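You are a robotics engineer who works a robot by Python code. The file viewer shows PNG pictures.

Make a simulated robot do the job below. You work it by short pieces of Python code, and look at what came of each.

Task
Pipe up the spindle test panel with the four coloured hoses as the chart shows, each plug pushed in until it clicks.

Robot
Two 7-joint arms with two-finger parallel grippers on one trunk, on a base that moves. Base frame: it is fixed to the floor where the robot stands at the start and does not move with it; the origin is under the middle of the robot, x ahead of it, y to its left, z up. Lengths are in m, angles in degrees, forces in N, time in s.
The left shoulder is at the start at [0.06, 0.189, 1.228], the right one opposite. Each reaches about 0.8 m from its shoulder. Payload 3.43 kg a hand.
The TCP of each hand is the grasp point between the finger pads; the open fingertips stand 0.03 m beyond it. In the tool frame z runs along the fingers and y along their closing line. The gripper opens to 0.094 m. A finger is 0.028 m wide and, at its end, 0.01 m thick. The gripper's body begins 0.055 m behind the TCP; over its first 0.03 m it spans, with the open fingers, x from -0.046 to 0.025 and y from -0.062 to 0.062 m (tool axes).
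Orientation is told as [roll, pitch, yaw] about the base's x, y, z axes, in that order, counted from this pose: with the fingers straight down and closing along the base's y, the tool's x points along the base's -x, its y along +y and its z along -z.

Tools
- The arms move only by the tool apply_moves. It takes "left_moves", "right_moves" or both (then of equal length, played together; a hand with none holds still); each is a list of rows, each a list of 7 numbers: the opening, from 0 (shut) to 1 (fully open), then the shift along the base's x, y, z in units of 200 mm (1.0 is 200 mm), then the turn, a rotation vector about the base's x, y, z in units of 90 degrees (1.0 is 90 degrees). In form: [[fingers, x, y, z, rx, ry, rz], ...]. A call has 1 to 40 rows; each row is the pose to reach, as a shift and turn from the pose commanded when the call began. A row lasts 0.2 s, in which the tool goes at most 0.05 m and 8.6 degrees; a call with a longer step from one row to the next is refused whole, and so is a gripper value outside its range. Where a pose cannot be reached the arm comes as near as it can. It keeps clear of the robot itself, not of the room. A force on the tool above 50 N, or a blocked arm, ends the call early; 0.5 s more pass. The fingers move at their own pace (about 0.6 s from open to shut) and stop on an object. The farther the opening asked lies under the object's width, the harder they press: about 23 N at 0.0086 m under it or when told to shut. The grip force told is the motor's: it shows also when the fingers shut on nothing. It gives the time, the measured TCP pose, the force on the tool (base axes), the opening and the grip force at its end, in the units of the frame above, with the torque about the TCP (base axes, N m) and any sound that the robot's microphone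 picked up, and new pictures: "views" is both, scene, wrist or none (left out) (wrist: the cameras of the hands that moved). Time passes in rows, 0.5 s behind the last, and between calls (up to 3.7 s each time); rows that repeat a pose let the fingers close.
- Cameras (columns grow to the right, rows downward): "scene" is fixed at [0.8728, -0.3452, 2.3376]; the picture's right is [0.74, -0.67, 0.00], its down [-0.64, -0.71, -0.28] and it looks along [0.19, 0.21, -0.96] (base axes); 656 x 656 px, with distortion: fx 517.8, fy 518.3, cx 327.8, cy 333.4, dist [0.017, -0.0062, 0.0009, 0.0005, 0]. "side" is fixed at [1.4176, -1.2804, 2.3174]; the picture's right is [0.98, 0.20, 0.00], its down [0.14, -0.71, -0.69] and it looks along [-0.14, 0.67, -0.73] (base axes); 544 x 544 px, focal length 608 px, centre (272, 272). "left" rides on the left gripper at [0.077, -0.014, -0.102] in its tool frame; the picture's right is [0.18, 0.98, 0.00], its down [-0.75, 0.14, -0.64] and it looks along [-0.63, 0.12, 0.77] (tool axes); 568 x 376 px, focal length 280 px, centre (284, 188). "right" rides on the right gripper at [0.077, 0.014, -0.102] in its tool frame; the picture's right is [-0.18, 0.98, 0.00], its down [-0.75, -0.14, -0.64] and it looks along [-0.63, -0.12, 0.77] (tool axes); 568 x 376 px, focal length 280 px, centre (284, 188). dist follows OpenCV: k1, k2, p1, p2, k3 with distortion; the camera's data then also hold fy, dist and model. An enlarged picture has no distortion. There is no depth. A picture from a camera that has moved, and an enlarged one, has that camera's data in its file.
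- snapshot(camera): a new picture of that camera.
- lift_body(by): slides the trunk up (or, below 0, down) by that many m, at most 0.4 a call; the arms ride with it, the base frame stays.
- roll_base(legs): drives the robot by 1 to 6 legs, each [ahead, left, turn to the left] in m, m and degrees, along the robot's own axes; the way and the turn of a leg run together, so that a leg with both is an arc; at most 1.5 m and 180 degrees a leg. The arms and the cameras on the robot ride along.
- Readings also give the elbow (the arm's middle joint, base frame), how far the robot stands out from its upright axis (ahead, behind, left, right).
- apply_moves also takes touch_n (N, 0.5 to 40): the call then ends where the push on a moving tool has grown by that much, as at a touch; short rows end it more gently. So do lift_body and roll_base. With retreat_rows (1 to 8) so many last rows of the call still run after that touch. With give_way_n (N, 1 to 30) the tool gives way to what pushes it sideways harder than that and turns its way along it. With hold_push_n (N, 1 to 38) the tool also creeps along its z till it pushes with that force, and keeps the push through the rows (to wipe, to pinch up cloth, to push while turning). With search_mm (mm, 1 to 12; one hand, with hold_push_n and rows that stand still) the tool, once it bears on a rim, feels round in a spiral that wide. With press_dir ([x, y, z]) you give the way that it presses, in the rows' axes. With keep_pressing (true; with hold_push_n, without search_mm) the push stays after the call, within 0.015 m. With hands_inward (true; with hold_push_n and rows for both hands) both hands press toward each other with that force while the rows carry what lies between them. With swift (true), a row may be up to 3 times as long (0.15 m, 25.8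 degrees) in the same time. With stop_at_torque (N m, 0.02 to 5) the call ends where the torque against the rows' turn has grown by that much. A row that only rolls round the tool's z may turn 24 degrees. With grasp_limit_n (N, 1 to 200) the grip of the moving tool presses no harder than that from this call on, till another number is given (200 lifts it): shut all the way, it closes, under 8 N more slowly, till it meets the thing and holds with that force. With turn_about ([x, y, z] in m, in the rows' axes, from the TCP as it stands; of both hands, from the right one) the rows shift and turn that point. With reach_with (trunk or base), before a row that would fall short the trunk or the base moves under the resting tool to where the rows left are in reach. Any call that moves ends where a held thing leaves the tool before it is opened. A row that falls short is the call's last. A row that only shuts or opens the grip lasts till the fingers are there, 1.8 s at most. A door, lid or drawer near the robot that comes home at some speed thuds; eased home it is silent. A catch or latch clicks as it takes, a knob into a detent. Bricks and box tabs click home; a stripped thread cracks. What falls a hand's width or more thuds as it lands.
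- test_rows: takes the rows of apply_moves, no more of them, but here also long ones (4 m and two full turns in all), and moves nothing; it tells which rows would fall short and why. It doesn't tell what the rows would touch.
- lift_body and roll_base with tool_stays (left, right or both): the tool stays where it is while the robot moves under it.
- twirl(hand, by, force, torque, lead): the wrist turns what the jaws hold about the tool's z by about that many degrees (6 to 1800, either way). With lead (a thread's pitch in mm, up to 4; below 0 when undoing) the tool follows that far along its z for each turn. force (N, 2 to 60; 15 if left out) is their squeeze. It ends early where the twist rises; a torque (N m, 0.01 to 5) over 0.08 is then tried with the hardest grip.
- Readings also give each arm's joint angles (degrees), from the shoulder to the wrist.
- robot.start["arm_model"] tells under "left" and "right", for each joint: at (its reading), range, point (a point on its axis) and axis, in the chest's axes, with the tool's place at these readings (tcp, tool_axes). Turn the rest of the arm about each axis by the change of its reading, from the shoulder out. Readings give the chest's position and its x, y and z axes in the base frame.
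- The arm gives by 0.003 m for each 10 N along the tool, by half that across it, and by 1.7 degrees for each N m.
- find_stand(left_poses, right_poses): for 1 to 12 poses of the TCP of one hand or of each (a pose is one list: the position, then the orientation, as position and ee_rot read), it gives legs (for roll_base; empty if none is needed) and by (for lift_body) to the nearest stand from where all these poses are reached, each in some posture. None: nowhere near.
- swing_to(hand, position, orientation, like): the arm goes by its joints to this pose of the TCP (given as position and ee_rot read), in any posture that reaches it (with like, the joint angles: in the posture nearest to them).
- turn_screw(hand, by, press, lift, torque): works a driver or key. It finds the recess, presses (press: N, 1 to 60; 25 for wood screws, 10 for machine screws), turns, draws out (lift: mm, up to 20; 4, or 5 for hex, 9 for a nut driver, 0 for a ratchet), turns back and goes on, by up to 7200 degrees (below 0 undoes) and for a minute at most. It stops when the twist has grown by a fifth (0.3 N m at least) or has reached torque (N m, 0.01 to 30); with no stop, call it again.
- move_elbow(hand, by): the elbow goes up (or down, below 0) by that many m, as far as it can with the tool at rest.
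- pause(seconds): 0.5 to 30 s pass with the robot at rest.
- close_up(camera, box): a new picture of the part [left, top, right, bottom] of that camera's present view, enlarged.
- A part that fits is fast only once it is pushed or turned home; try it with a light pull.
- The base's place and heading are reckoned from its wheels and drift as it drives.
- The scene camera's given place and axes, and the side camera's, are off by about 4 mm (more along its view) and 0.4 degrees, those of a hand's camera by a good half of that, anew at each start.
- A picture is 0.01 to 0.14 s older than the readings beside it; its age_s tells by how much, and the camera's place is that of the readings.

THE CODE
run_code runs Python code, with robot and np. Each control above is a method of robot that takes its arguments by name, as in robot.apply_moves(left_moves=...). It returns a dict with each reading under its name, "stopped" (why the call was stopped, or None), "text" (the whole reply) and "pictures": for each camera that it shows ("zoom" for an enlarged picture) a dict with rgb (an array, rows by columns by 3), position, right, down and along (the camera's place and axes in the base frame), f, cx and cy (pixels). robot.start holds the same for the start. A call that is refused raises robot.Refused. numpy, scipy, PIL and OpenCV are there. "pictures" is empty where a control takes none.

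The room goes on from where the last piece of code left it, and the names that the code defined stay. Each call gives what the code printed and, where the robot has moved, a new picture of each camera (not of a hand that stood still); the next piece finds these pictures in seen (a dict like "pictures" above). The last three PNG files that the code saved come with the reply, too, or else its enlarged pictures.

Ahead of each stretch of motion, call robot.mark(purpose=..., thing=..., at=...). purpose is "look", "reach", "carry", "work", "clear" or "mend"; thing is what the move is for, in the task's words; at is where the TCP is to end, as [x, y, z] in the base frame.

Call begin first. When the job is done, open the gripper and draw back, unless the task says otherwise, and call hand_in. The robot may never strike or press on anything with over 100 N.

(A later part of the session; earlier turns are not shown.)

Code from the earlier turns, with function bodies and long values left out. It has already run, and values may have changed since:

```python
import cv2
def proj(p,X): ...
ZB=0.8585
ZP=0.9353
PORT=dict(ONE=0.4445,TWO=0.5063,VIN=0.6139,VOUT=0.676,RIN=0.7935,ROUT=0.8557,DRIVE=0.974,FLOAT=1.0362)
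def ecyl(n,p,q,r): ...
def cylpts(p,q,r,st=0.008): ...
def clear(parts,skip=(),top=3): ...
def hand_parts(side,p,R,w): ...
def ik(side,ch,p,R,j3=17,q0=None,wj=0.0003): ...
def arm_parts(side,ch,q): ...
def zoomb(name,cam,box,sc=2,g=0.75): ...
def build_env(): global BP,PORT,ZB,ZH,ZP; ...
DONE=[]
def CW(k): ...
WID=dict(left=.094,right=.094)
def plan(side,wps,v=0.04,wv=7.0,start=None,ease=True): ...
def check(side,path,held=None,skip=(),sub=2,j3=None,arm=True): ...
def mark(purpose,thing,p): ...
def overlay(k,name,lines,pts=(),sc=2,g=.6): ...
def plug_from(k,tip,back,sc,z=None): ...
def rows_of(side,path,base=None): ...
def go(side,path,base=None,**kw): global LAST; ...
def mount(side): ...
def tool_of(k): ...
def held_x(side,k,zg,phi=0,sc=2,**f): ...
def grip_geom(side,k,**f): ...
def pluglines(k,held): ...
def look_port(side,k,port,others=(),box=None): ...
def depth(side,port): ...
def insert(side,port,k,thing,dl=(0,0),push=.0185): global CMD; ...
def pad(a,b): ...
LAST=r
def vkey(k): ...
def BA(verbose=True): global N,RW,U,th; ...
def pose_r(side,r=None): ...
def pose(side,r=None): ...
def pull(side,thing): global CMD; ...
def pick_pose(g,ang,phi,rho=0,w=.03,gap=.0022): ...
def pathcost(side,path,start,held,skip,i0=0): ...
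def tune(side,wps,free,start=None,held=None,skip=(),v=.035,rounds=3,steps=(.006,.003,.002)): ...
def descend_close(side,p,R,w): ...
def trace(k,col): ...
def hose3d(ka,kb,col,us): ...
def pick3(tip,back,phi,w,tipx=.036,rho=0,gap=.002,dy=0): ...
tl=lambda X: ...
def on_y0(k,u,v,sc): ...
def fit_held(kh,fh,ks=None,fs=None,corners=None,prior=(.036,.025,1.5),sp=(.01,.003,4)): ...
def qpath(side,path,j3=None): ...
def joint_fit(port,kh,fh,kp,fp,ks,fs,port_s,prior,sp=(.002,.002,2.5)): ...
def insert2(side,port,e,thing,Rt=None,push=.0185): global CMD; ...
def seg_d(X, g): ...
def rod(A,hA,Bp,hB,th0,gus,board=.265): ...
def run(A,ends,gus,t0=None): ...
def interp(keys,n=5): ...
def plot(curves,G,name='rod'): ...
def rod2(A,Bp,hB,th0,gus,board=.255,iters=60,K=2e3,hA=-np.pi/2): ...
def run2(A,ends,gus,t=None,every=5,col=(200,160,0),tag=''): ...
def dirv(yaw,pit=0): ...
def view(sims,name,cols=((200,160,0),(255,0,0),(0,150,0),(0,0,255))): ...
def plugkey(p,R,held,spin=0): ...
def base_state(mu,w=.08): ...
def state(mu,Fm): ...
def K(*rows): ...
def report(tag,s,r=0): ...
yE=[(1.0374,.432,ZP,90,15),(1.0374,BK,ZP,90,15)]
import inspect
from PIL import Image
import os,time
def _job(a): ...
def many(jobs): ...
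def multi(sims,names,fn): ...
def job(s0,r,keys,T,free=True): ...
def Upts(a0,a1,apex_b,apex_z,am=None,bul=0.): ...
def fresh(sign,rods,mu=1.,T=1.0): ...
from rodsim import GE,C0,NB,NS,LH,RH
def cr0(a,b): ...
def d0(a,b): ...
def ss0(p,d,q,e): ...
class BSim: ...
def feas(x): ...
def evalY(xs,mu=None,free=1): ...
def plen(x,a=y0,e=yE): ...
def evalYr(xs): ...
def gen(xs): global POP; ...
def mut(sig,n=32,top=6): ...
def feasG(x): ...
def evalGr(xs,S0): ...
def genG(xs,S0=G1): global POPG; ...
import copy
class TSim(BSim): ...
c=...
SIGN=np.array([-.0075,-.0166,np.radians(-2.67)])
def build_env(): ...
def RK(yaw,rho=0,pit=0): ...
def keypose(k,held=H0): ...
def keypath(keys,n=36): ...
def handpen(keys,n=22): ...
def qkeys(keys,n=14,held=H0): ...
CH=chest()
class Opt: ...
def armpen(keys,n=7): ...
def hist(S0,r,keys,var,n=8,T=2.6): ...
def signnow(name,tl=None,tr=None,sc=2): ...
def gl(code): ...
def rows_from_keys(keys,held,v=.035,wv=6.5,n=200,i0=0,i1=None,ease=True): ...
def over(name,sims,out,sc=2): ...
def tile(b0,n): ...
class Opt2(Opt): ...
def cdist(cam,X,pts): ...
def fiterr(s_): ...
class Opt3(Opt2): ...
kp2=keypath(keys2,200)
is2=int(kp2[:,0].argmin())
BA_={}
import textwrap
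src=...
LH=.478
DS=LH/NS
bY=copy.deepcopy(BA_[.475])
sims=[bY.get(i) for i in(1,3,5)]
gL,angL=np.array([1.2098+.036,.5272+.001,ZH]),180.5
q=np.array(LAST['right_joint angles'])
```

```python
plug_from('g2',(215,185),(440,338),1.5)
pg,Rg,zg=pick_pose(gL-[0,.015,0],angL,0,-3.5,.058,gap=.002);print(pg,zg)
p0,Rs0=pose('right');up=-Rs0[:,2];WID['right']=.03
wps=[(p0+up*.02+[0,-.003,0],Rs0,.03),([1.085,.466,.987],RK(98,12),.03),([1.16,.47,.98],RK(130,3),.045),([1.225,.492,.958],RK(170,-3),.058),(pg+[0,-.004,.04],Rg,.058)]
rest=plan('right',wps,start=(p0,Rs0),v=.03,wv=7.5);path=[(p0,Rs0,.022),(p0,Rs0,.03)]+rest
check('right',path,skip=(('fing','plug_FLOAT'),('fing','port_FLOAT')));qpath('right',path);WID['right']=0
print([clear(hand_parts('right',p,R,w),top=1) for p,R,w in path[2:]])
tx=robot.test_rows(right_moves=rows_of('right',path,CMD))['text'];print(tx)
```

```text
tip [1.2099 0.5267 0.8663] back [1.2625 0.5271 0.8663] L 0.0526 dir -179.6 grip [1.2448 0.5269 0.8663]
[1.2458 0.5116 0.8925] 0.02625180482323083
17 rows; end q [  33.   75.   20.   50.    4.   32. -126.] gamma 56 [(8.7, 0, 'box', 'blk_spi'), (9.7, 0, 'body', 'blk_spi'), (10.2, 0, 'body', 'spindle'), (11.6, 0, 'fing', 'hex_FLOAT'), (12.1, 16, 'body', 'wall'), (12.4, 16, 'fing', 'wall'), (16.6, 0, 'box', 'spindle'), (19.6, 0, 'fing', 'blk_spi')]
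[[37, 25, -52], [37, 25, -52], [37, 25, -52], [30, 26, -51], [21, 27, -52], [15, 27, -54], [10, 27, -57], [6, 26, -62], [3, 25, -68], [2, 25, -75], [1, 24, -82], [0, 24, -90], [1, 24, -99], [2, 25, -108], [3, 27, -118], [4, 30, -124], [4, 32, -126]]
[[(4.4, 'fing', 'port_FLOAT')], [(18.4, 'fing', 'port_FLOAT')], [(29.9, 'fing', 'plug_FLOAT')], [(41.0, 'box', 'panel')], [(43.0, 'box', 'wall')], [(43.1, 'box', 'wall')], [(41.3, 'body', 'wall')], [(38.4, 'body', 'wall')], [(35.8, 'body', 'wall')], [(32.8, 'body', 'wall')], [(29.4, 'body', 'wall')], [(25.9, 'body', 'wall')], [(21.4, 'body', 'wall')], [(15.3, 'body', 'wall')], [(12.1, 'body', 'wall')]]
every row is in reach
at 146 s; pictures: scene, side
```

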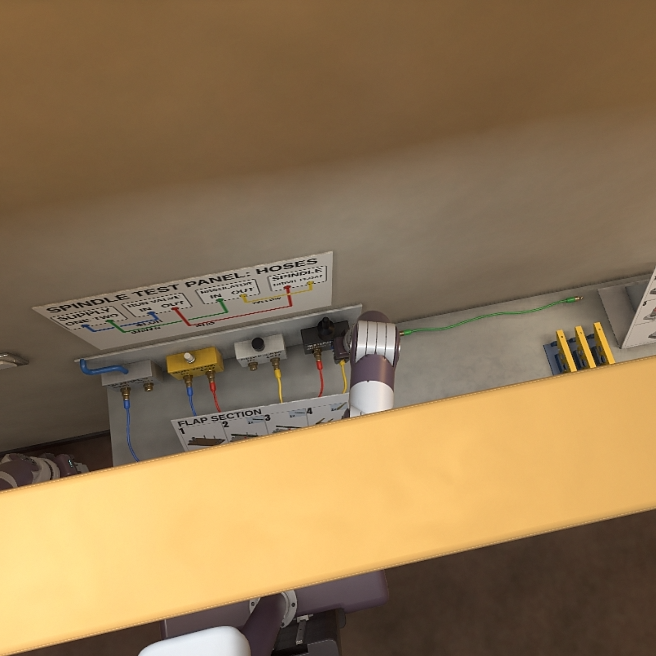

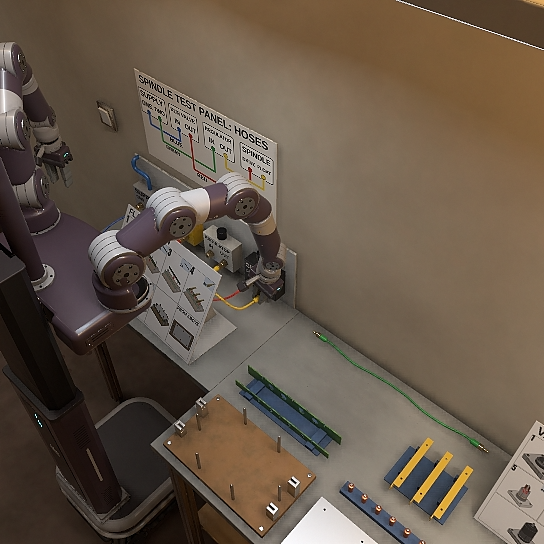

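```python
mark('reach','near plug of the green hose',pg)
r=go('right',path,CMD)
zoomb('h1','right',[160,40,440,225],sc=2);zoomb('sd1','side',[150,190,350,390],sc=2)
overlay('h1','o1',[np.array([[1.2,.564,ZB],[1.32,.564,ZB]])]) if False else None
print([(proj(CW('h1'),np.array([a_,.564,ZB]))*2).round() for a_ in(1.22,1.26,1.3)])
```

```text
t 149.9 stopped None chest [0.7904 0.0226 1.3522]
right [1.2458 0.5086 0.9318] x [ 1.     0.004 -0.   ] z [-0.     0.063 -0.998] F [ 0.2  0.  -0.5] T [-0.02 -0.03 -0.02] open 0.058 0.0 q [32.9, 80.0, 9.8, 57.1, 4.1, 30.1, -126.5]
  > right joints allow a turn about the tool's z of: [300.0, -40.0]
[array([242., 468.]), array([162., 266.]), array([57., -1.])]
at 150 s; pictures: scene, right, side, h1.png, sd1.png
```

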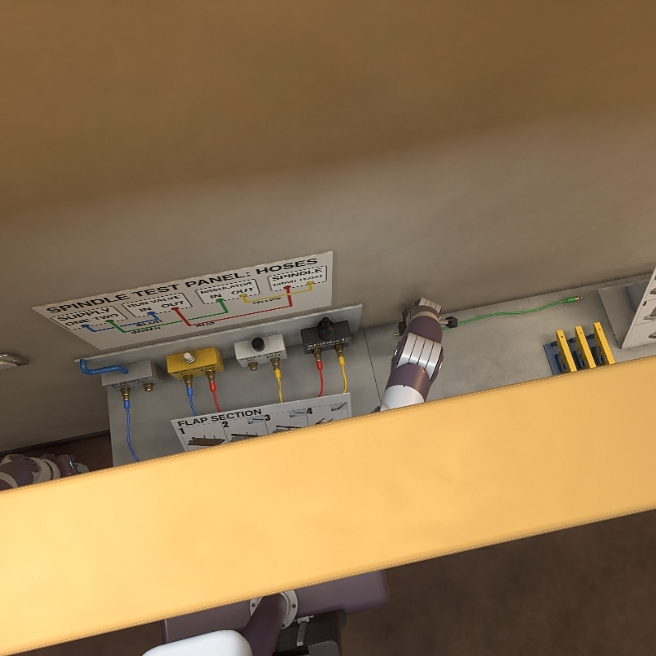

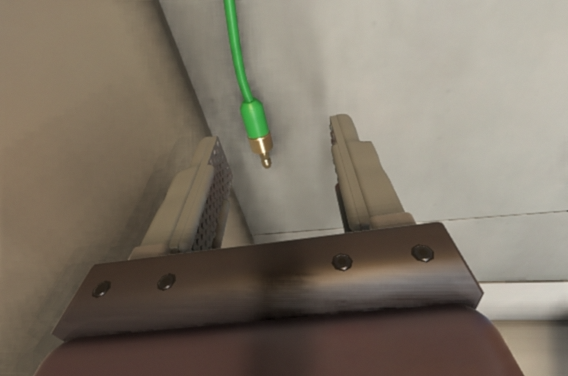

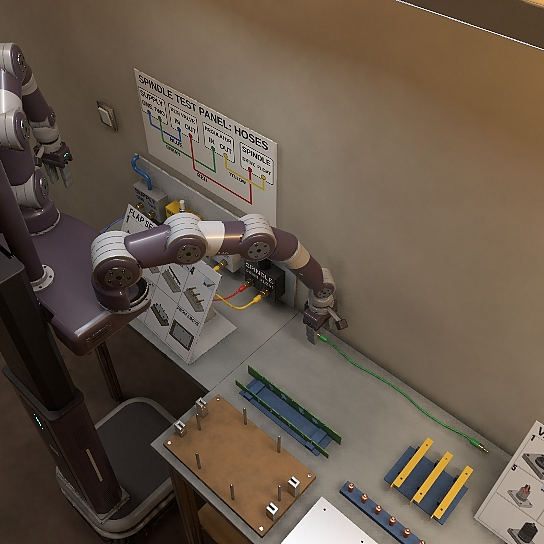

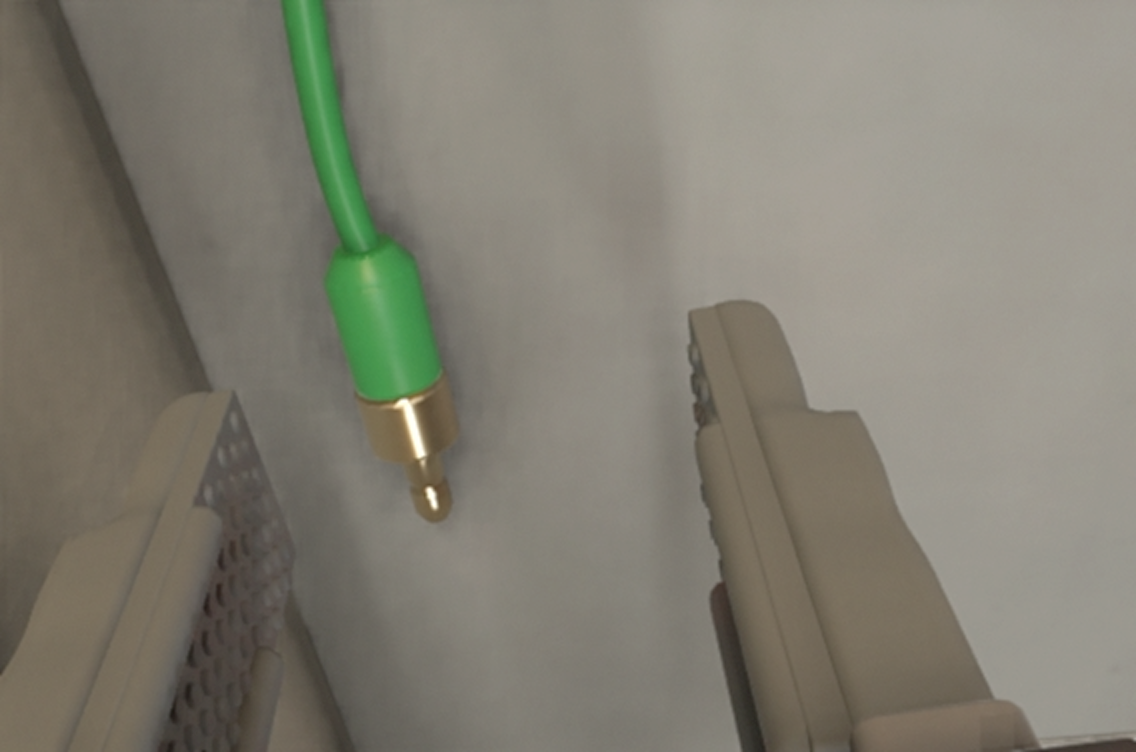

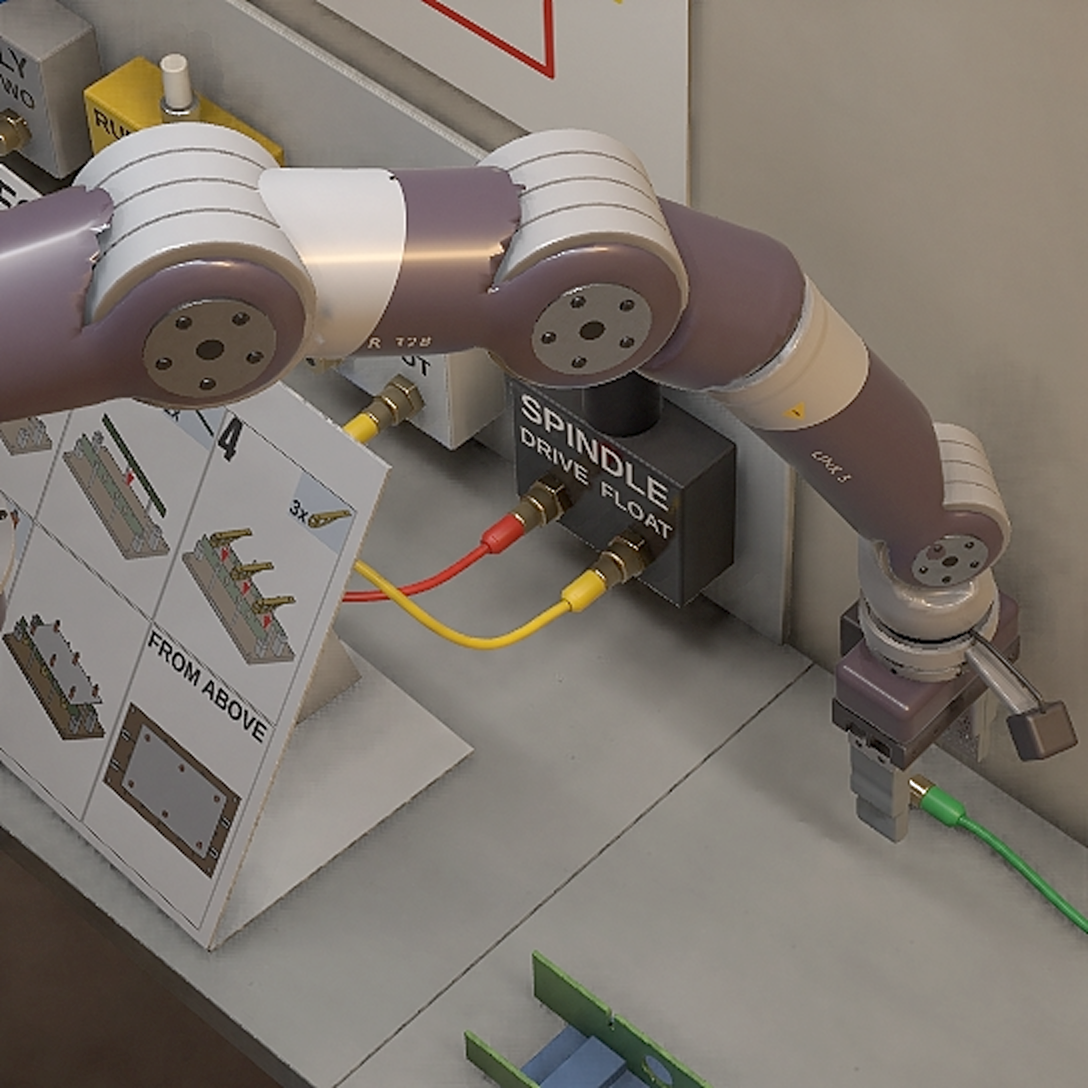

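```python
g2,ang2=plug_from('h1',(435,517),(362,250),2)
gL=np.array([g2[0]+.0015,g2[1],ZH]);angL=ang2%360
pg,Rg,zg=pick_pose(gL-[0,.0158,0],angL,0,-3.5,.058,gap=.002);print(pg,zg,angL)
path=plan('right',[(pg,Rg,.058)],v=.012);check('right',path,skip=(('fing','bench2'),))
ok=clear(hand_parts('right',pg,Rg,.058),skip=('bench2',),top=2);print(ok)
if ok[0][0]>5.5 and abs(angL-180.5)<2.5:
    mark('reach','near plug of the green hose',pg)
    r=go('right',path,touch_n=5);p0,Rc_=pose('right')
    if not(r['stopped'] and p0[2]-pg[2]>.0015):
        r=go('right',[(p0-[0,0,dz],Rc_,w_) for w_,dz in((.048,0),(.038,0),(.029,.0003),(.021,.0008),(.013,.001),(0,.001),(0,.001))])
    zoomb('h2','right',[190,100,390,232],sc=2)
```

```text
tip [1.2096 0.5285 0.8663] back [1.2606 0.5285 0.8663] L 0.0509 dir 180.0 grip [1.2438 0.5285 0.8663]
[1.2452 0.5111 0.8925] 0.026251804823230834 179.97238603116298
5 rows; end q [  32.   89.   10.   46.    3.   32. -125.] gamma 55 [(8.9, 4, 'body', 'wall'), (9.0, 4, 'fing', 'wall')]
[(8.9, 'body', 'wall'), (9.0, 'fing', 'wall')]
t 152.0 stopped None chest [0.7906 0.0227 1.3521]
right [1.246  0.5111 0.8944] x [ 1.     0.002 -0.001] z [-0.001  0.064 -0.998] F [ 0.1 -0.8  0.7] T [-0.02  0.01  0.02] open 0.058 0.1 q [32.7, 88.6, 7.7, 49.4, 3.9, 31.2, -126.1]
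  > right joints allow a turn about the tool's z of: [290.0, -40.0]
t 153.9 stopped None chest [0.7906 0.0227 1.3521]
right [1.2457 0.5105 0.8934] x [ 1.     0.001 -0.001] z [-0.001  0.058 -0.998] F [ 0.9 -0.1  0.6] T [ 0.02 -0.03  0.01] open 0.0141 21.2 q [32.7, 88.7, 7.7, 49.3, 3.7, 31.5, -125.8]
  > left_mean force: [0.16, 0.39, -0.09]
  > right_mean force: [0.61, 0.05, 0.72]
  > right joints allow a turn about the tool's z of: [290.0, -40.0]
at 154 s; pictures: scene, right, side, h2.png
```

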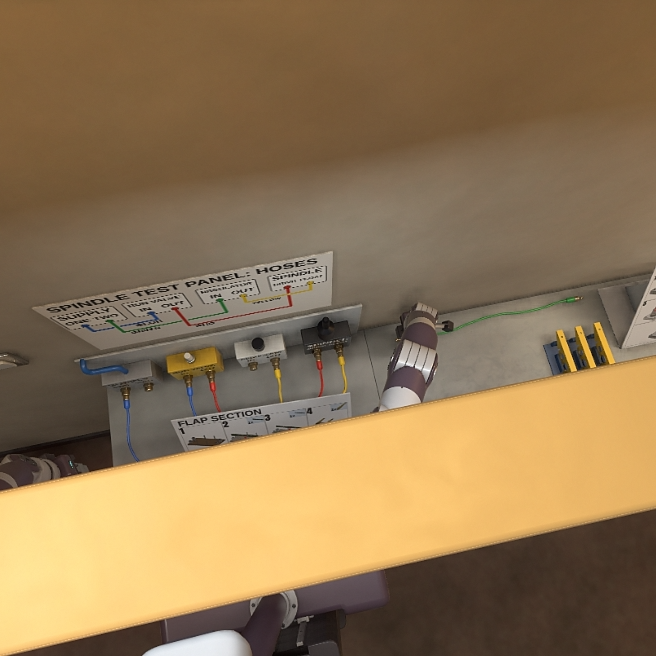

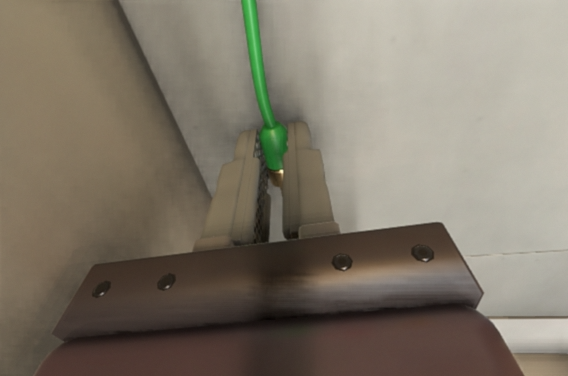

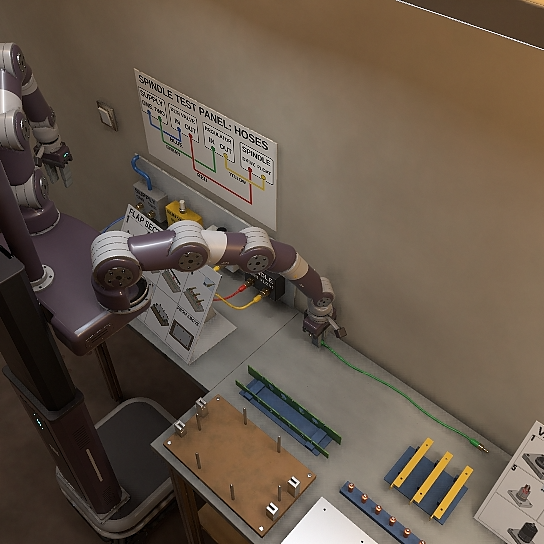

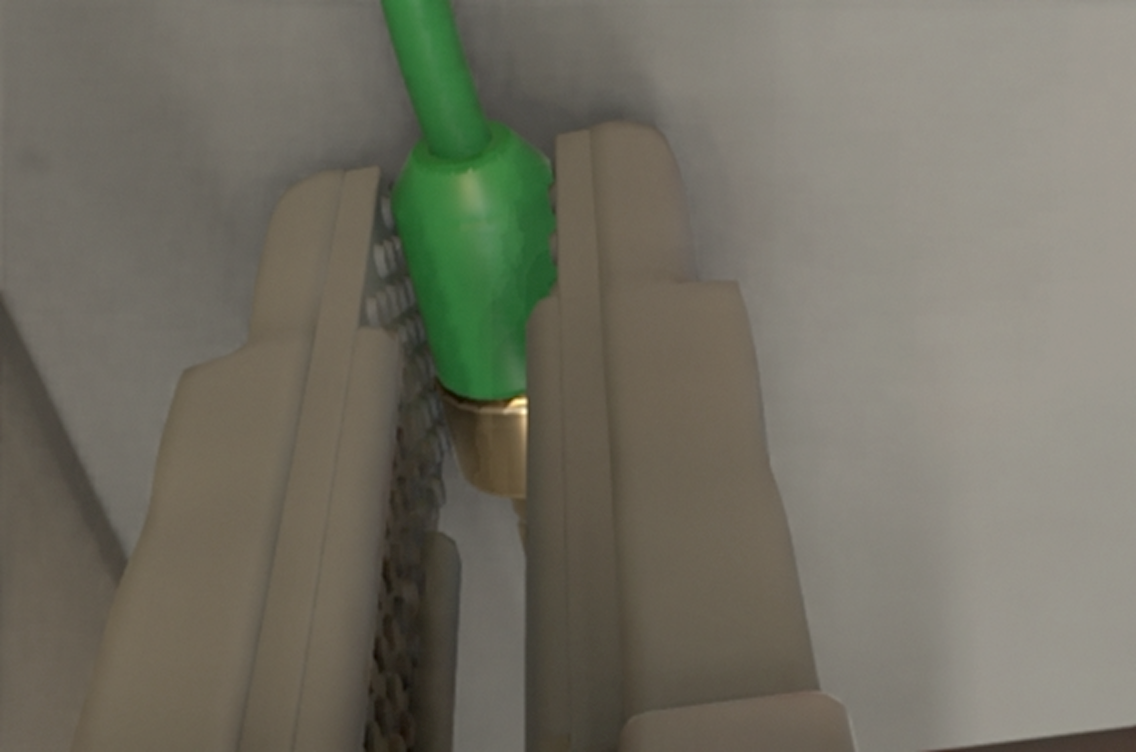

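```python
HELD=grip_geom('right','h2',col0=(513,498),col1=(492,399),back=(460,158))
zoomb('g2','side',[300,320,340,360],sc=2,g=.6)
p0,Rs0=pose('right');cam=CW('g2')
im=np.array(Image.open('g2.png'))
for ln in pluglines('h2',HELD):cv2.polylines(im,[np.array([proj(cam,p)*2 for p in ln]).astype(np.int32)],False,(0,255,255),1)
for sy in(-1,1):
    for sx in(-1,1):
        cv2.circle(im,tuple((proj(cam,p0+Rs0@[sx*.014,sy*.017,.03])*2).astype(int)),4,(255,0,0),1)
Image.fromarray(im).save('o1.png')
```

```text
tip distances [0.0354 0.0352 0.0353]
phi -0.01 zg 0.0272 0.8934823668884342 0.8933911834442172 (array([-0.0353,  0.    ,  0.0272]), array([-1.    ,  0.    ,  0.0002]))
at 154 s; pictures: g2.png, o1.png
```

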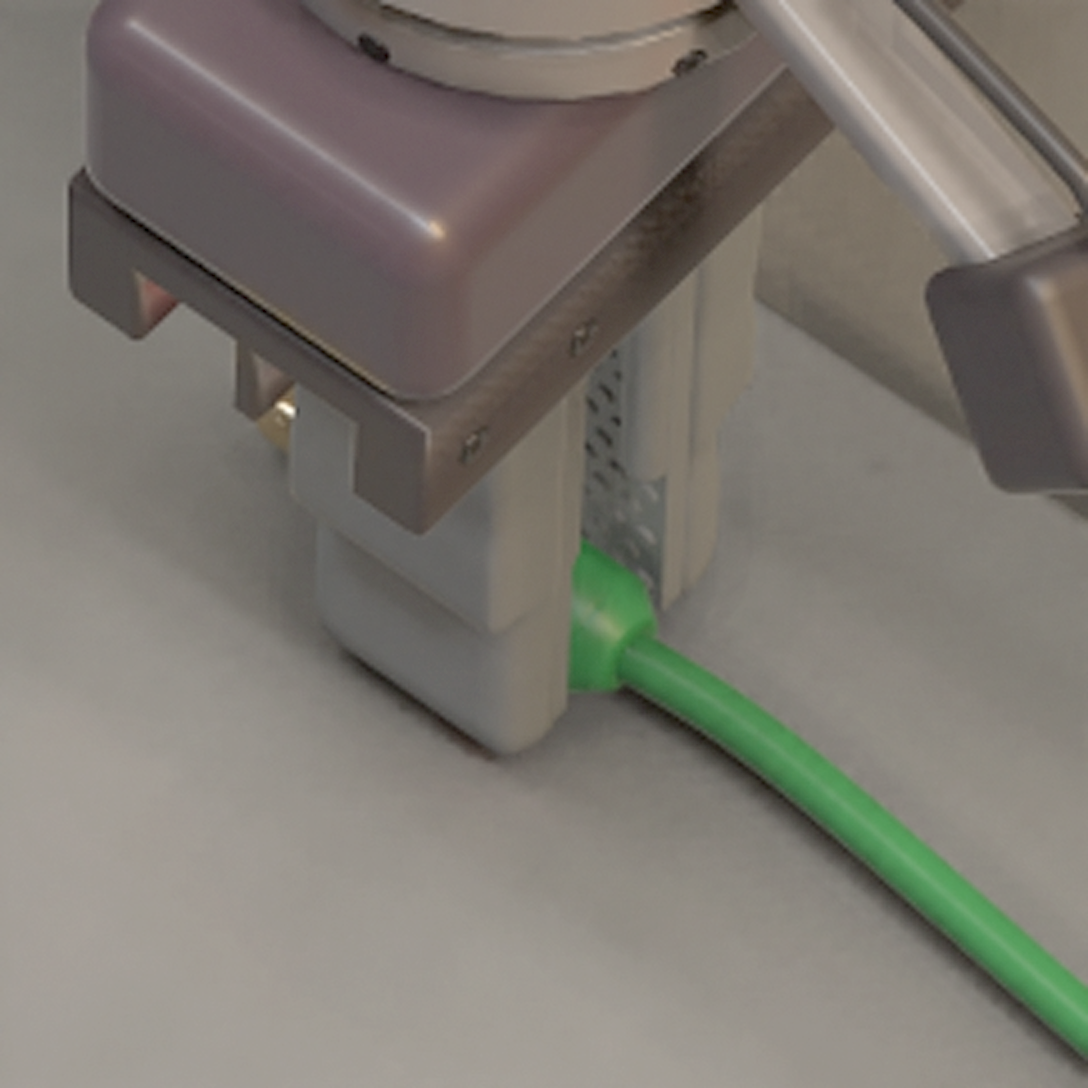

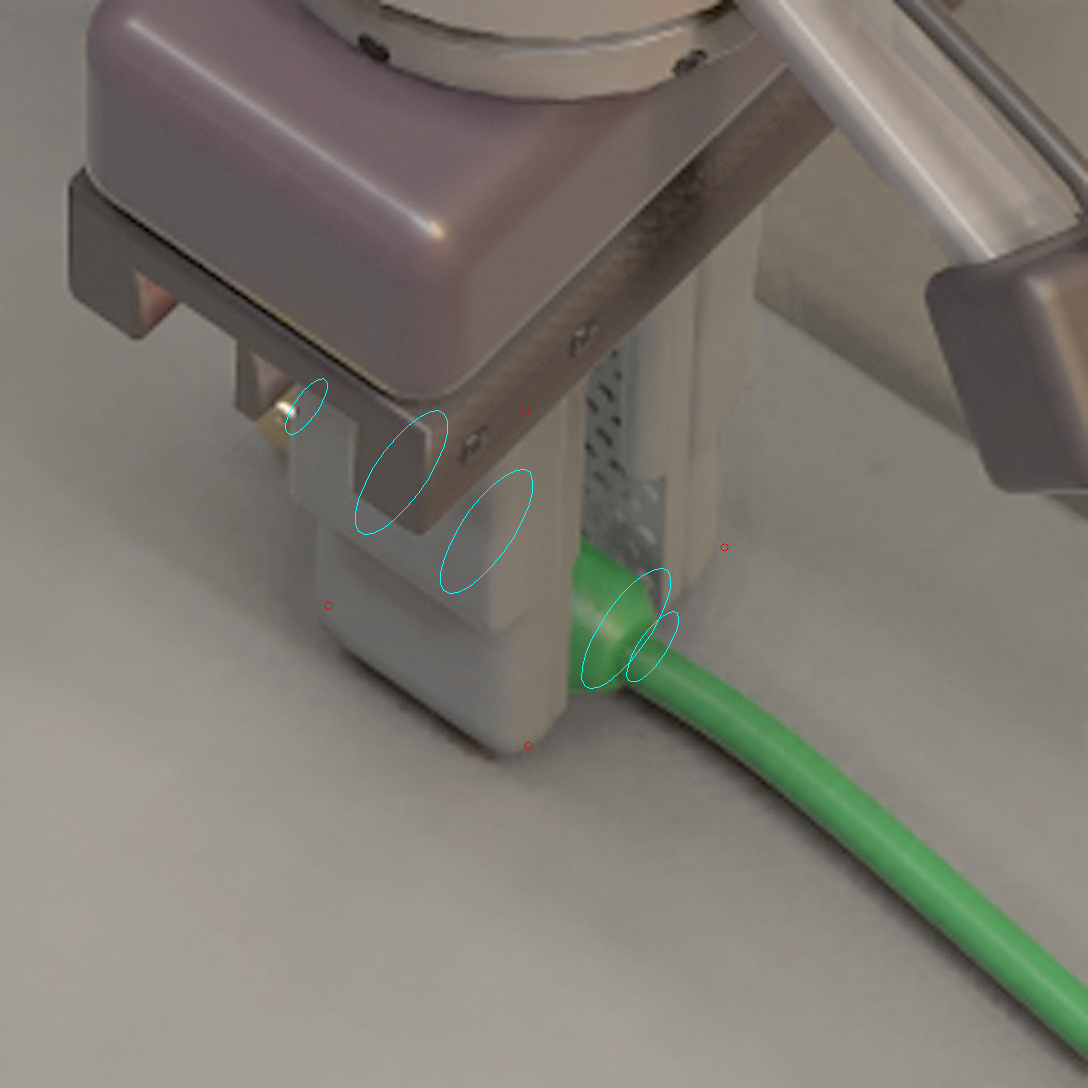

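```python
H0=HELD;pb=p0+Rs0@HELD[0]-.0527*Rs0@HELD[1];print(pb);gS=(*pb,180,-3.4,0)
rE=[(PORT['RIN'],.4305,ZP,90,-10,0),(PORT['RIN'],.455,ZP,90,-10,0)]
def addrod(b,X):
    o=copy.copy(b);B=b.B;Xn=np.repeat(X.T[:,None,None,:],B,1)
    o.X=np.concatenate([b.X,Xn],2);o.V=np.zeros_like(o.X);o.R=b.R+1;o.Th=np.c_[b.Th,np.zeros(B)];o.fz=np.zeros_like(o.X);o.fb=np.concatenate([b.fb,Xn*0],2);o.fe=np.concatenate([b.fe,np.zeros((3,B,1,4))],2)
    o.pairs=[(r_,q_) for r_ in range(o.R) for q_ in range(r_+1,o.R)];o.fh=np.concatenate([b.fh,np.zeros((3,B,2))],2);return copy.deepcopy(o)
def sub(b,idx):
    o=copy.copy(b)
    for k_,v_ in b.__dict__.items():
        if isinstance(v_,np.ndarray):setattr(o,k_,v_[:,idx].copy() if k_ in('X','V','fz','fb','fe','fh','sign','Fs') else v_[idx].copy())
    o.B=len(idx);return o
Xg=np.array([[pb[0]+DS*(i-1),pb[1]+.015*min(1,max(i-1,0)/12),ZH] for i in range(NS+3)])
bY.Fmax[:]=np.array([.45,.42,.42,.42,.45,.48]);bY.Wt=bY.Fmax/bY.ms
bG0=addrod(sub(bY,[0,1,3,5]),Xg)
xRs=[np.array(v,float) for v in([[1.235,.475,.94,172,-3,0],[1.09,.44,.99,140,-5,0],[.93,.432,.995,115,-8,0],[.825,.428,.965,97,-10,0]],
     [[1.235,.475,.95,172,-3,0],[1.09,.455,1.03,155,-5,0],[.93,.445,1.04,135,-8,0],[.825,.432,.985,105,-10,0]],
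     [[1.235,.475,.94,172,-3,0],[1.09,.45,.985,150,-5,0],[.93,.445,.985,130,-8,0],[.83,.432,.965,105,-10,0]])]
for x in xRs:print(handpen([gS,*x,rE[0]],30))
t=time.time();b=tile(bG0,3);b.run2(3.,2,[K(gS,*map(tuple,x),*rE) for x in xRs for _ in range(4)],end=0,fe=2);b.run2(.6,fe=2);b.rep('first green');print(time.time()-t)
for i in range(b.B):
    X=b.X[:,i,2].T;d=X[-1]-X[-2];print(X[-2].round(3),np.degrees(np.arctan2(d[1],d[0])).round(),np.degrees(np.arcsin(-d[2]/DS)).round(),'yellow top',b.X[2,i,0].max().round(3))
multi([b.get(i) for i in(0,2,4,8)],list('0248'),'m1');bG1=b
```

```text
[1.2631 0.5121 0.8663]
(91.75, (-2.5, 'cam', 'sign'))
(40.949999999999996, (-2.5, 'cam', 'sign'))
(76.35, (-2.5, 'cam', 'sign'))
first green
  mu 1.0 ms 0.6 Fmax 0.45 gj 1.7 | c [ -8. -17.] rot -2.7 tilt 0.0 max 0.0 Mt/Mr 0.52 F [ 0.17 -0.28 -0.3 ] Fz 0.13
  mu 0.8 ms 0.95 Fmax 0.42 gj 1.7 | c [ -7. -17.] rot -2.7 tilt 2.7 max 2.8 Mt/Mr 1.0 F [ 0.2  -0.3  -0.32] Fz 0.13
  mu 1.0 ms 0.5 Fmax 0.42 gj 1.2 | c [ -8. -17.] rot -2.7 tilt 0.0 max 0.0 Mt/Mr 0.07 F [ 0.27 -0.21 -0.21] Fz 0.22
  mu 0.8 ms 0.8 Fmax 0.48 gj 1.4 | c [ -8. -17.] rot -2.7 tilt 0.0 max 0.0 Mt/Mr 0.53 F [ 0.18 -0.29 -0.32] Fz 0.18
  mu 1.0 ms 0.6 Fmax 0.45 gj 1.7 | c [ -8. -17.] rot -2.7 tilt 0.0 max 0.0 Mt/Mr 0.52 F [ 0.19 -0.28 -0.31] Fz 0.13
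  mu 0.8 ms 0.95 Fmax 0.42 gj 1.7 | c [ -8. -17.] rot -2.7 tilt 0.0 max 0.0 Mt/Mr 0.58 F [ 0.21 -0.26 -0.29] Fz 0.18
  mu 1.0 ms 0.5 Fmax 0.42 gj 1.2 | c [ -8. -17.] rot -2.7 tilt 0.0 max 0.0 Mt/Mr 0.06 F [ 0.28 -0.21 -0.21] Fz 0.22
  mu 0.8 ms 0.8 Fmax 0.48 gj 1.4 | c [ -8. -17.] rot -2.7 tilt 0.0 max 0.0 Mt/Mr 0.71 F [ 0.16 -0.32 -0.34] Fz 0.15
  mu 1.0 ms 0.6 Fmax 0.45 gj 1.7 | c [ -8. -17.] rot -2.7 tilt 0.0 max 0.0 Mt/Mr 0.14 F [ 0.24 -0.2  -0.25] Fz 0.21
  mu 0.8 ms 0.95 Fmax 0.42 gj 1.7 | c [ -8. -17.] rot -2.7 tilt 3.3 max 3.5 Mt/Mr 1.01 F [ 0.14 -0.3  -0.31] Fz 0.13
  mu 1.0 ms 0.5 Fmax 0.42 gj 1.2 | c [ -8. -17.] rot -2.7 tilt 0.0 max 0.0 Mt/Mr 0.04 F [ 0.29 -0.2  -0.21] Fz 0.23
  mu 0.8 ms 0.8 Fmax 0.48 gj 1.4 | c [ -7. -17.] rot -2.9 tilt 0.0 max 0.2 Mt/Mr 0.94 F [ 0.15 -0.36 -0.38] Fz 0.12
27.56225299835205
[1.204 0.415 0.874] 18.0 23.0 yellow top 1.033
[1.197 0.423 0.877] 9.0 34.0 yellow top 1.029
[1.222 0.423 0.875] 3.0 28.0 yellow top 1.032
[1.211 0.417 0.872] 15.0 17.0 yellow top 1.03
[1.207 0.419 0.873] 18.0 22.0 yellow top 1.033
[1.21  0.419 0.873] 17.0 20.0 yellow top 1.032
[1.222 0.432 0.875] 6.0 27.0 yellow top 1.032
[1.208 0.424 0.871] 20.0 14.0 yellow top 1.03
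[1.214 0.424 0.873] 15.0 21.0 yellow top 1.035
[1.19  0.432 0.874] 26.0 22.0 yellow top 1.029
[1.222 0.435 0.875] 5.0 27.0 yellow top 1.032
[1.195 0.438 0.877] 12.0 33.0 yellow top 1.029
at 154 s; pictures: m1.png
```

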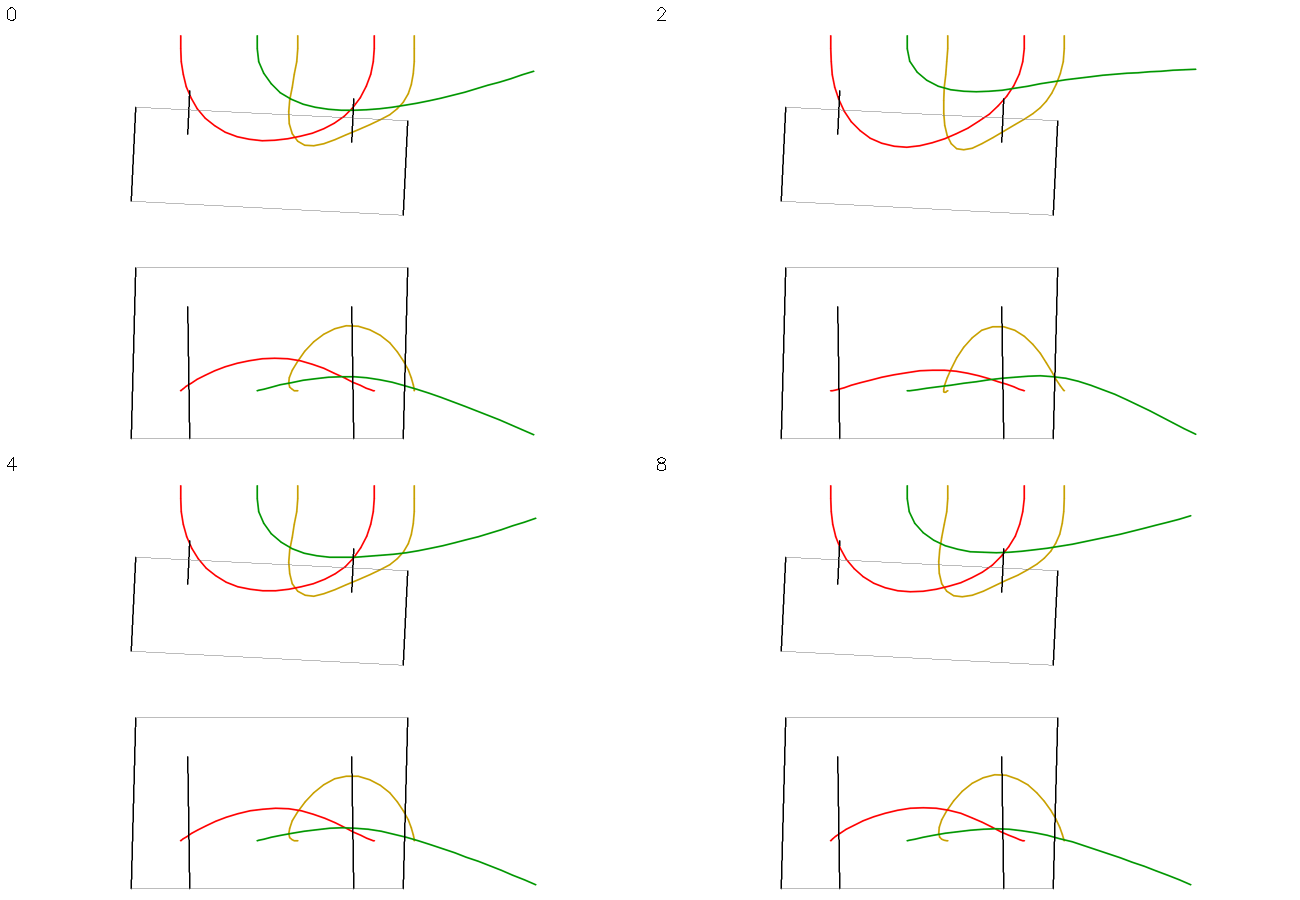

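```python
build_env();Sy=bY.get(5)
def add_hoses(Sy,rods=(0,1)):
    for r_ in rods:
        X=Sy.X[r_][1:-1:2]
        for i in range(len(X)-1):ecyl('hose%d'%r_,X[i],X[i+1],.005)
add_hoses(Sy)
def handpen2(keys,n=30,ret=False):
    pen=0;worst={}
    for k in keypath(keys,n)[2:-1]:
        p,R=keypose(k,HELD);parts=hand_parts('right',p,R,.016);tip,ax=HELD;parts['plug']=p+np.r_[cylpts(tip,tip-.016*ax,.0035,.008),cylpts(tip-.018*ax,tip-.053*ax,.008,.012)]@R.T
        for c,a,b_ in clear(parts,skip=('bench','bench2','gusset','plate'),top=5):
            if a=='plug' and b_.endswith(('RIN','TWO')):c+=5
            pen+=np.exp(-(c-(4 if b_ in('sign','wall','chart','btn','knob') else 0))/4.);worst[(a,b_)]=min(worst.get((a,b_),99),c)
    return (pen,sorted((v,k) for k,v in worst.items())[:7]) if ret else pen
def cd_opt(x,cost,steps,tmax=45):
    t0=time.time();best=cost(x)
    for sc_ in(1,.6,.35,.2):
        for i in range(len(x))[::-1]:
            for j,st in enumerate(steps):
                if not st or time.time()-t0>tmax:continue
                for sg_ in(1,-1):
                    imp=False
                    for _ in range(3):
                        y=x.copy();y[i,j]+=sg_*st*sc_;c=cost(y)
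                        if c<best*.99:best=c;x=y;imp=True
                        else:break
                    if imp:break
    return x,best
xR=np.array([[1.235,.475,.95,172,-3,0],[1.09,.452,1.0,152,-5,0],[.93,.447,.985,135,-8,0],[.835,.436,.96,112,-10,0]])
t=time.time();print(handpen2([gS,*xR,rE[0]],ret=True),time.time()-t)
xR,c=cd_opt(xR,lambda x:handpen2([gS,*x,rE[0]],22)+1.5*plen(x,gS,rE),[0,.007,.012,10,0,0],40);print(xR.round(3).tolist(),c,handpen2([gS,*xR,rE[0]],50,ret=True))
```

```text
(np.float64(24.281420615456536), [(-2.2, ('cam', 'sign')), (10.4, ('plug', 'port_RIN')), (16.2, ('body', 'spindle')), (19.2, ('body', 'shaft')), (20.4, ('plug', 'hose0')), (20.4, ('plug', 'plug_ROUT')), (20.5, ('fing', 'plug_ROUT'))]) 0.6271886825561523
Traceback (most recent call last):
  File "code154", line 31, in <module>
    xR,c=cd_opt(xR,lambda x:handpen2([gS,*x,rE[0]],22)+1.5*plen(x,gS,rE),[0,.007,.012,10,0,0],40);print(xR.round(3).tolist(),c,handpen2([gS,*xR,rE[0]],50,ret=True))
         ~~~~~~^^^^^^^^^^^^^^^^^^^^^^^^^^^^^^^^^^^^^^^^^^^^^^^^^^^^^^^^^^^^^^^^^^^^^^^^^^^^^^^^^^
  File "code154", line 16, in cd_opt
    t0=time.time();best=cost(x)
                        ~~~~^^^
  File "code154", line 31, in <lambda>
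    xR,c=cd_opt(xR,lambda x:handpen2([gS,*x,rE[0]],22)+1.5*plen(x,gS,rE),[0,.007,.012,10,0,0],40);print(xR.round(3).tolist(),c,handpen2([gS,*xR,rE[0]],50,ret=True))
                                                           ~~~~^^^^^^^^^
  File "code109", line 4, in plen
    Yk=np.r_[[np.r_[a,0][:6]],x,[np.r_[e[0],0]]];return np.linalg.norm(np.diff(Yk[:,:3],axis=0),axis=1).sum()+.002*np.abs(np.diff(Yk[:,3:],axis=0)).sum()
       ~~~~~^^^^^^^^^^^^^^^^^^^^^^^^^^^^^^^^^^^^
ValueError: all the input array dimensions except for the concatenation axis must match exactly, but along dimension 1, the array at index 0 has size 6 and the array at index 2 has size 7
at 154 s; pictures: none, as the robot has not moved
```

```python
def plen(x,a,e):
    Yk=np.r_[[np.r_[a,0][:6]],x,[np.r_[e[0],0][:6]]];return np.linalg.norm(np.diff(Yk[:,:3],axis=0),axis=1).sum()+.002*np.abs(np.diff(Yk[:,3:],axis=0)).sum()
xR,c=cd_opt(xR,lambda x:handpen2([gS,*x,rE[0]],24)+1.5*plen(x,gS,rE),[0,.007,.012,10,0,0],50);print(xR.round(3).tolist(),c,handpen2([gS,*xR,rE[0]],50,ret=True))
```

```text
[[1.235, 0.475, 0.95, 172.0, -3.0, 0.0], [1.09, 0.438, 1.0, 152.0, -5.0, 0.0], [0.93, 0.457, 0.973, 165.0, -8.0, 0.0], [0.835, 0.453, 0.96, 106.0, -10.0, 0.0]] 2.344279586590689 (np.float64(2.611541949754324), [(6.0, ('plug', 'port_RIN')), (7.2, ('plug', 'blk_reg')), (12.2, ('cam', 'sign')), (13.0, ('plug', 'hex_RIN')), (14.5, ('fing', 'port_RIN')), (15.2, ('plug', 'plug_ROUT')), (15.8, ('box', 'knob'))])
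at 154 s; pictures: none, as the robot has not moved
```

```python
xR=np.array([[1.235,.475,.95,174,-3,0],[1.09,.448,.99,165,-5,0],[.93,.45,.985,160,-8,0],[.822,.44,.955,132,-10,0]])
xR,c=cd_opt(xR,lambda x:handpen2([gS,*x,rE[0]],26)+1.0*plen(x,gS,rE),[0.008,.005,.008,8,0,0],50);print(xR.round(3).tolist(),c,handpen2([gS,*xR,rE[0]],60,ret=True))
```

```text
[[1.235, 0.475, 0.95, 174.0, -3.0, 0.0], [1.09, 0.448, 0.99, 165.0, -5.0, 0.0], [0.93, 0.45, 1.001, 164.8, -8.0, 0.0], [0.808, 0.453, 0.947, 170.4, -10.0, 0.0]] 1.193090753309391 (np.float64(1.2782762240939167), [(9.0, ('plug', 'port_RIN')), (9.1, ('cam', 'sign')), (11.7, ('fing', 'port_RIN')), (17.9, ('body', 'wall')), (20.5, ('body', 'spindle')), (21.3, ('plug', 'hex_RIN')), (23.7, ('fing', 'hex_RIN'))])
at 154 s; pictures: none, as the robot has not moved
```

```python
xR=np.array([[1.232,.473,.95,174,-3,0],[1.09,.448,.992,165,-5,0],[.93,.45,.998,162,-8,0],[.812,.449,.95,150,-10,0]])
keysR=[gS,*xR,(PORT['RIN'],.4305,ZP+.0002,90,-10,0)]
print(handpen2(keysR,60,ret=True))
pathR,kR=rows_from_keys(keysR,HELD,v=.035,wv=6.5)
check('right',pathR,held=HELD,skip=(('fing','bench2'),('plug','bench2')));qpath('right',pathR)
print([(clear({'cam':hand_parts('right',p,R,.016)['cam']},top=1) or [(99,)])[0][0] for p,R,w in pathR])
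print(robot.test_rows(right_moves=rows_of('right',pathR))['text'])
b=copy.deepcopy(bG0);b.run2(3.2,2,[K(gS,*map(tuple,xR),*rE)]*4,end=0,fe=2);b.run2(.6,fe=2);b.rep('first green')
for i in range(b.B):
    X=b.X[:,i,2].T;d=X[-1]-X[-2];print(X[-2].round(3),np.degrees(np.arctan2(d[1],d[0])).round(),np.degrees(np.arcsin(-d[2]/DS)).round(),'yellow top',b.X[2,i,0].max().round(3))
bG1=b;multi([b.get(i) for i in range(4)],list('0123'),'m1')
```

```text
(np.float64(2.0464287033697572), [(8.4, ('cam', 'sign')), (8.8, ('plug', 'port_RIN')), (9.6, ('fing', 'port_RIN')), (18.3, ('body', 'wall')), (19.8, ('body', 'spindle')), (20.0, ('plug', 'hex_RIN')), (21.8, ('fing', 'hex_RIN'))])
27 rows; end q [-31.  70.   8.  84. -20.  25.  51.] gamma 71 [(3.1, 23, 'plug', 'port_RIN'), (8.4, 22, 'cam', 'sign'), (9.6, 17, 'fing', 'port_RIN'), (12.4, 0, 'body', 'wall'), (15.0, 22, 'plug', 'hex_RIN'), (19.8, 9, 'body', 'spindle')]
[[3, 29, -125], [4, 25, -123], [4, 22, -120], [4, 18, -116], [4, 13, -111], [4, 10, -105], [3, 6, -98], [-3, 3, -85], [-28, 2, -54], [-82, 2, 6], [-99, 2, 29], [-93, 3, 30], [-82, 5, 25], [-74, 6, 24], [-65, 8, 22], [-55, 10, 20], [-47, 12, 20], [-42, 14, 22], [-38, 16, 25], [-35, 18, 28], [-32, 19, 31], [-29, 21, 35], [-27, 22, 39], [-25, 23, 43], [-23, 24, 47], [-21, 25, 49], [-20, 25, 51]]
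[99, 99, 99, 99, 99, 99, 99, 99, 99, 56.0, 39.3, 32.5, 28.0, 22.0, 21.4, 23.7, 22.9, 19.0, 15.4, 12.4, 10.2, 8.9, 8.4, 8.8, 10.0, 11.4, 12.1]
every row is in reach
first green
  mu 1.0 ms 0.6 Fmax 0.45 gj 1.7 | c [ -7. -17.] rot -2.9 tilt 0.0 max 0.0 Mt/Mr 0.67 F [ 0.13 -0.3  -0.31] Fz 0.1
  mu 0.8 ms 0.95 Fmax 0.42 gj 1.7 | c [ -7. -17.] rot -2.7 tilt 4.8 max 5.0 Mt/Mr 0.99 F [ 0.12 -0.28 -0.28] Fz 0.14
  mu 1.0 ms 0.5 Fmax 0.42 gj 1.2 | c [ -6. -19.] rot -3.5 tilt 0.0 max 0.0 Mt/Mr 0.49 F [ 0.12 -0.31 -0.32] Fz 0.15
  mu 0.8 ms 0.8 Fmax 0.48 gj 1.4 | c [ -8. -17.] rot -2.7 tilt 0.0 max 0.0 Mt/Mr 0.78 F [ 0.14 -0.33 -0.35] Fz 0.14
[1.19  0.456 0.875] 27.0 26.0 yellow top 1.038
[1.187 0.463 0.876] 25.0 31.0 yellow top 1.032
[1.195 0.453 0.872] 29.0 17.0 yellow top 1.03
[1.199 0.457 0.871] 27.0 16.0 yellow top 1.03
at 154 s; pictures: scene, side, m1.png
```

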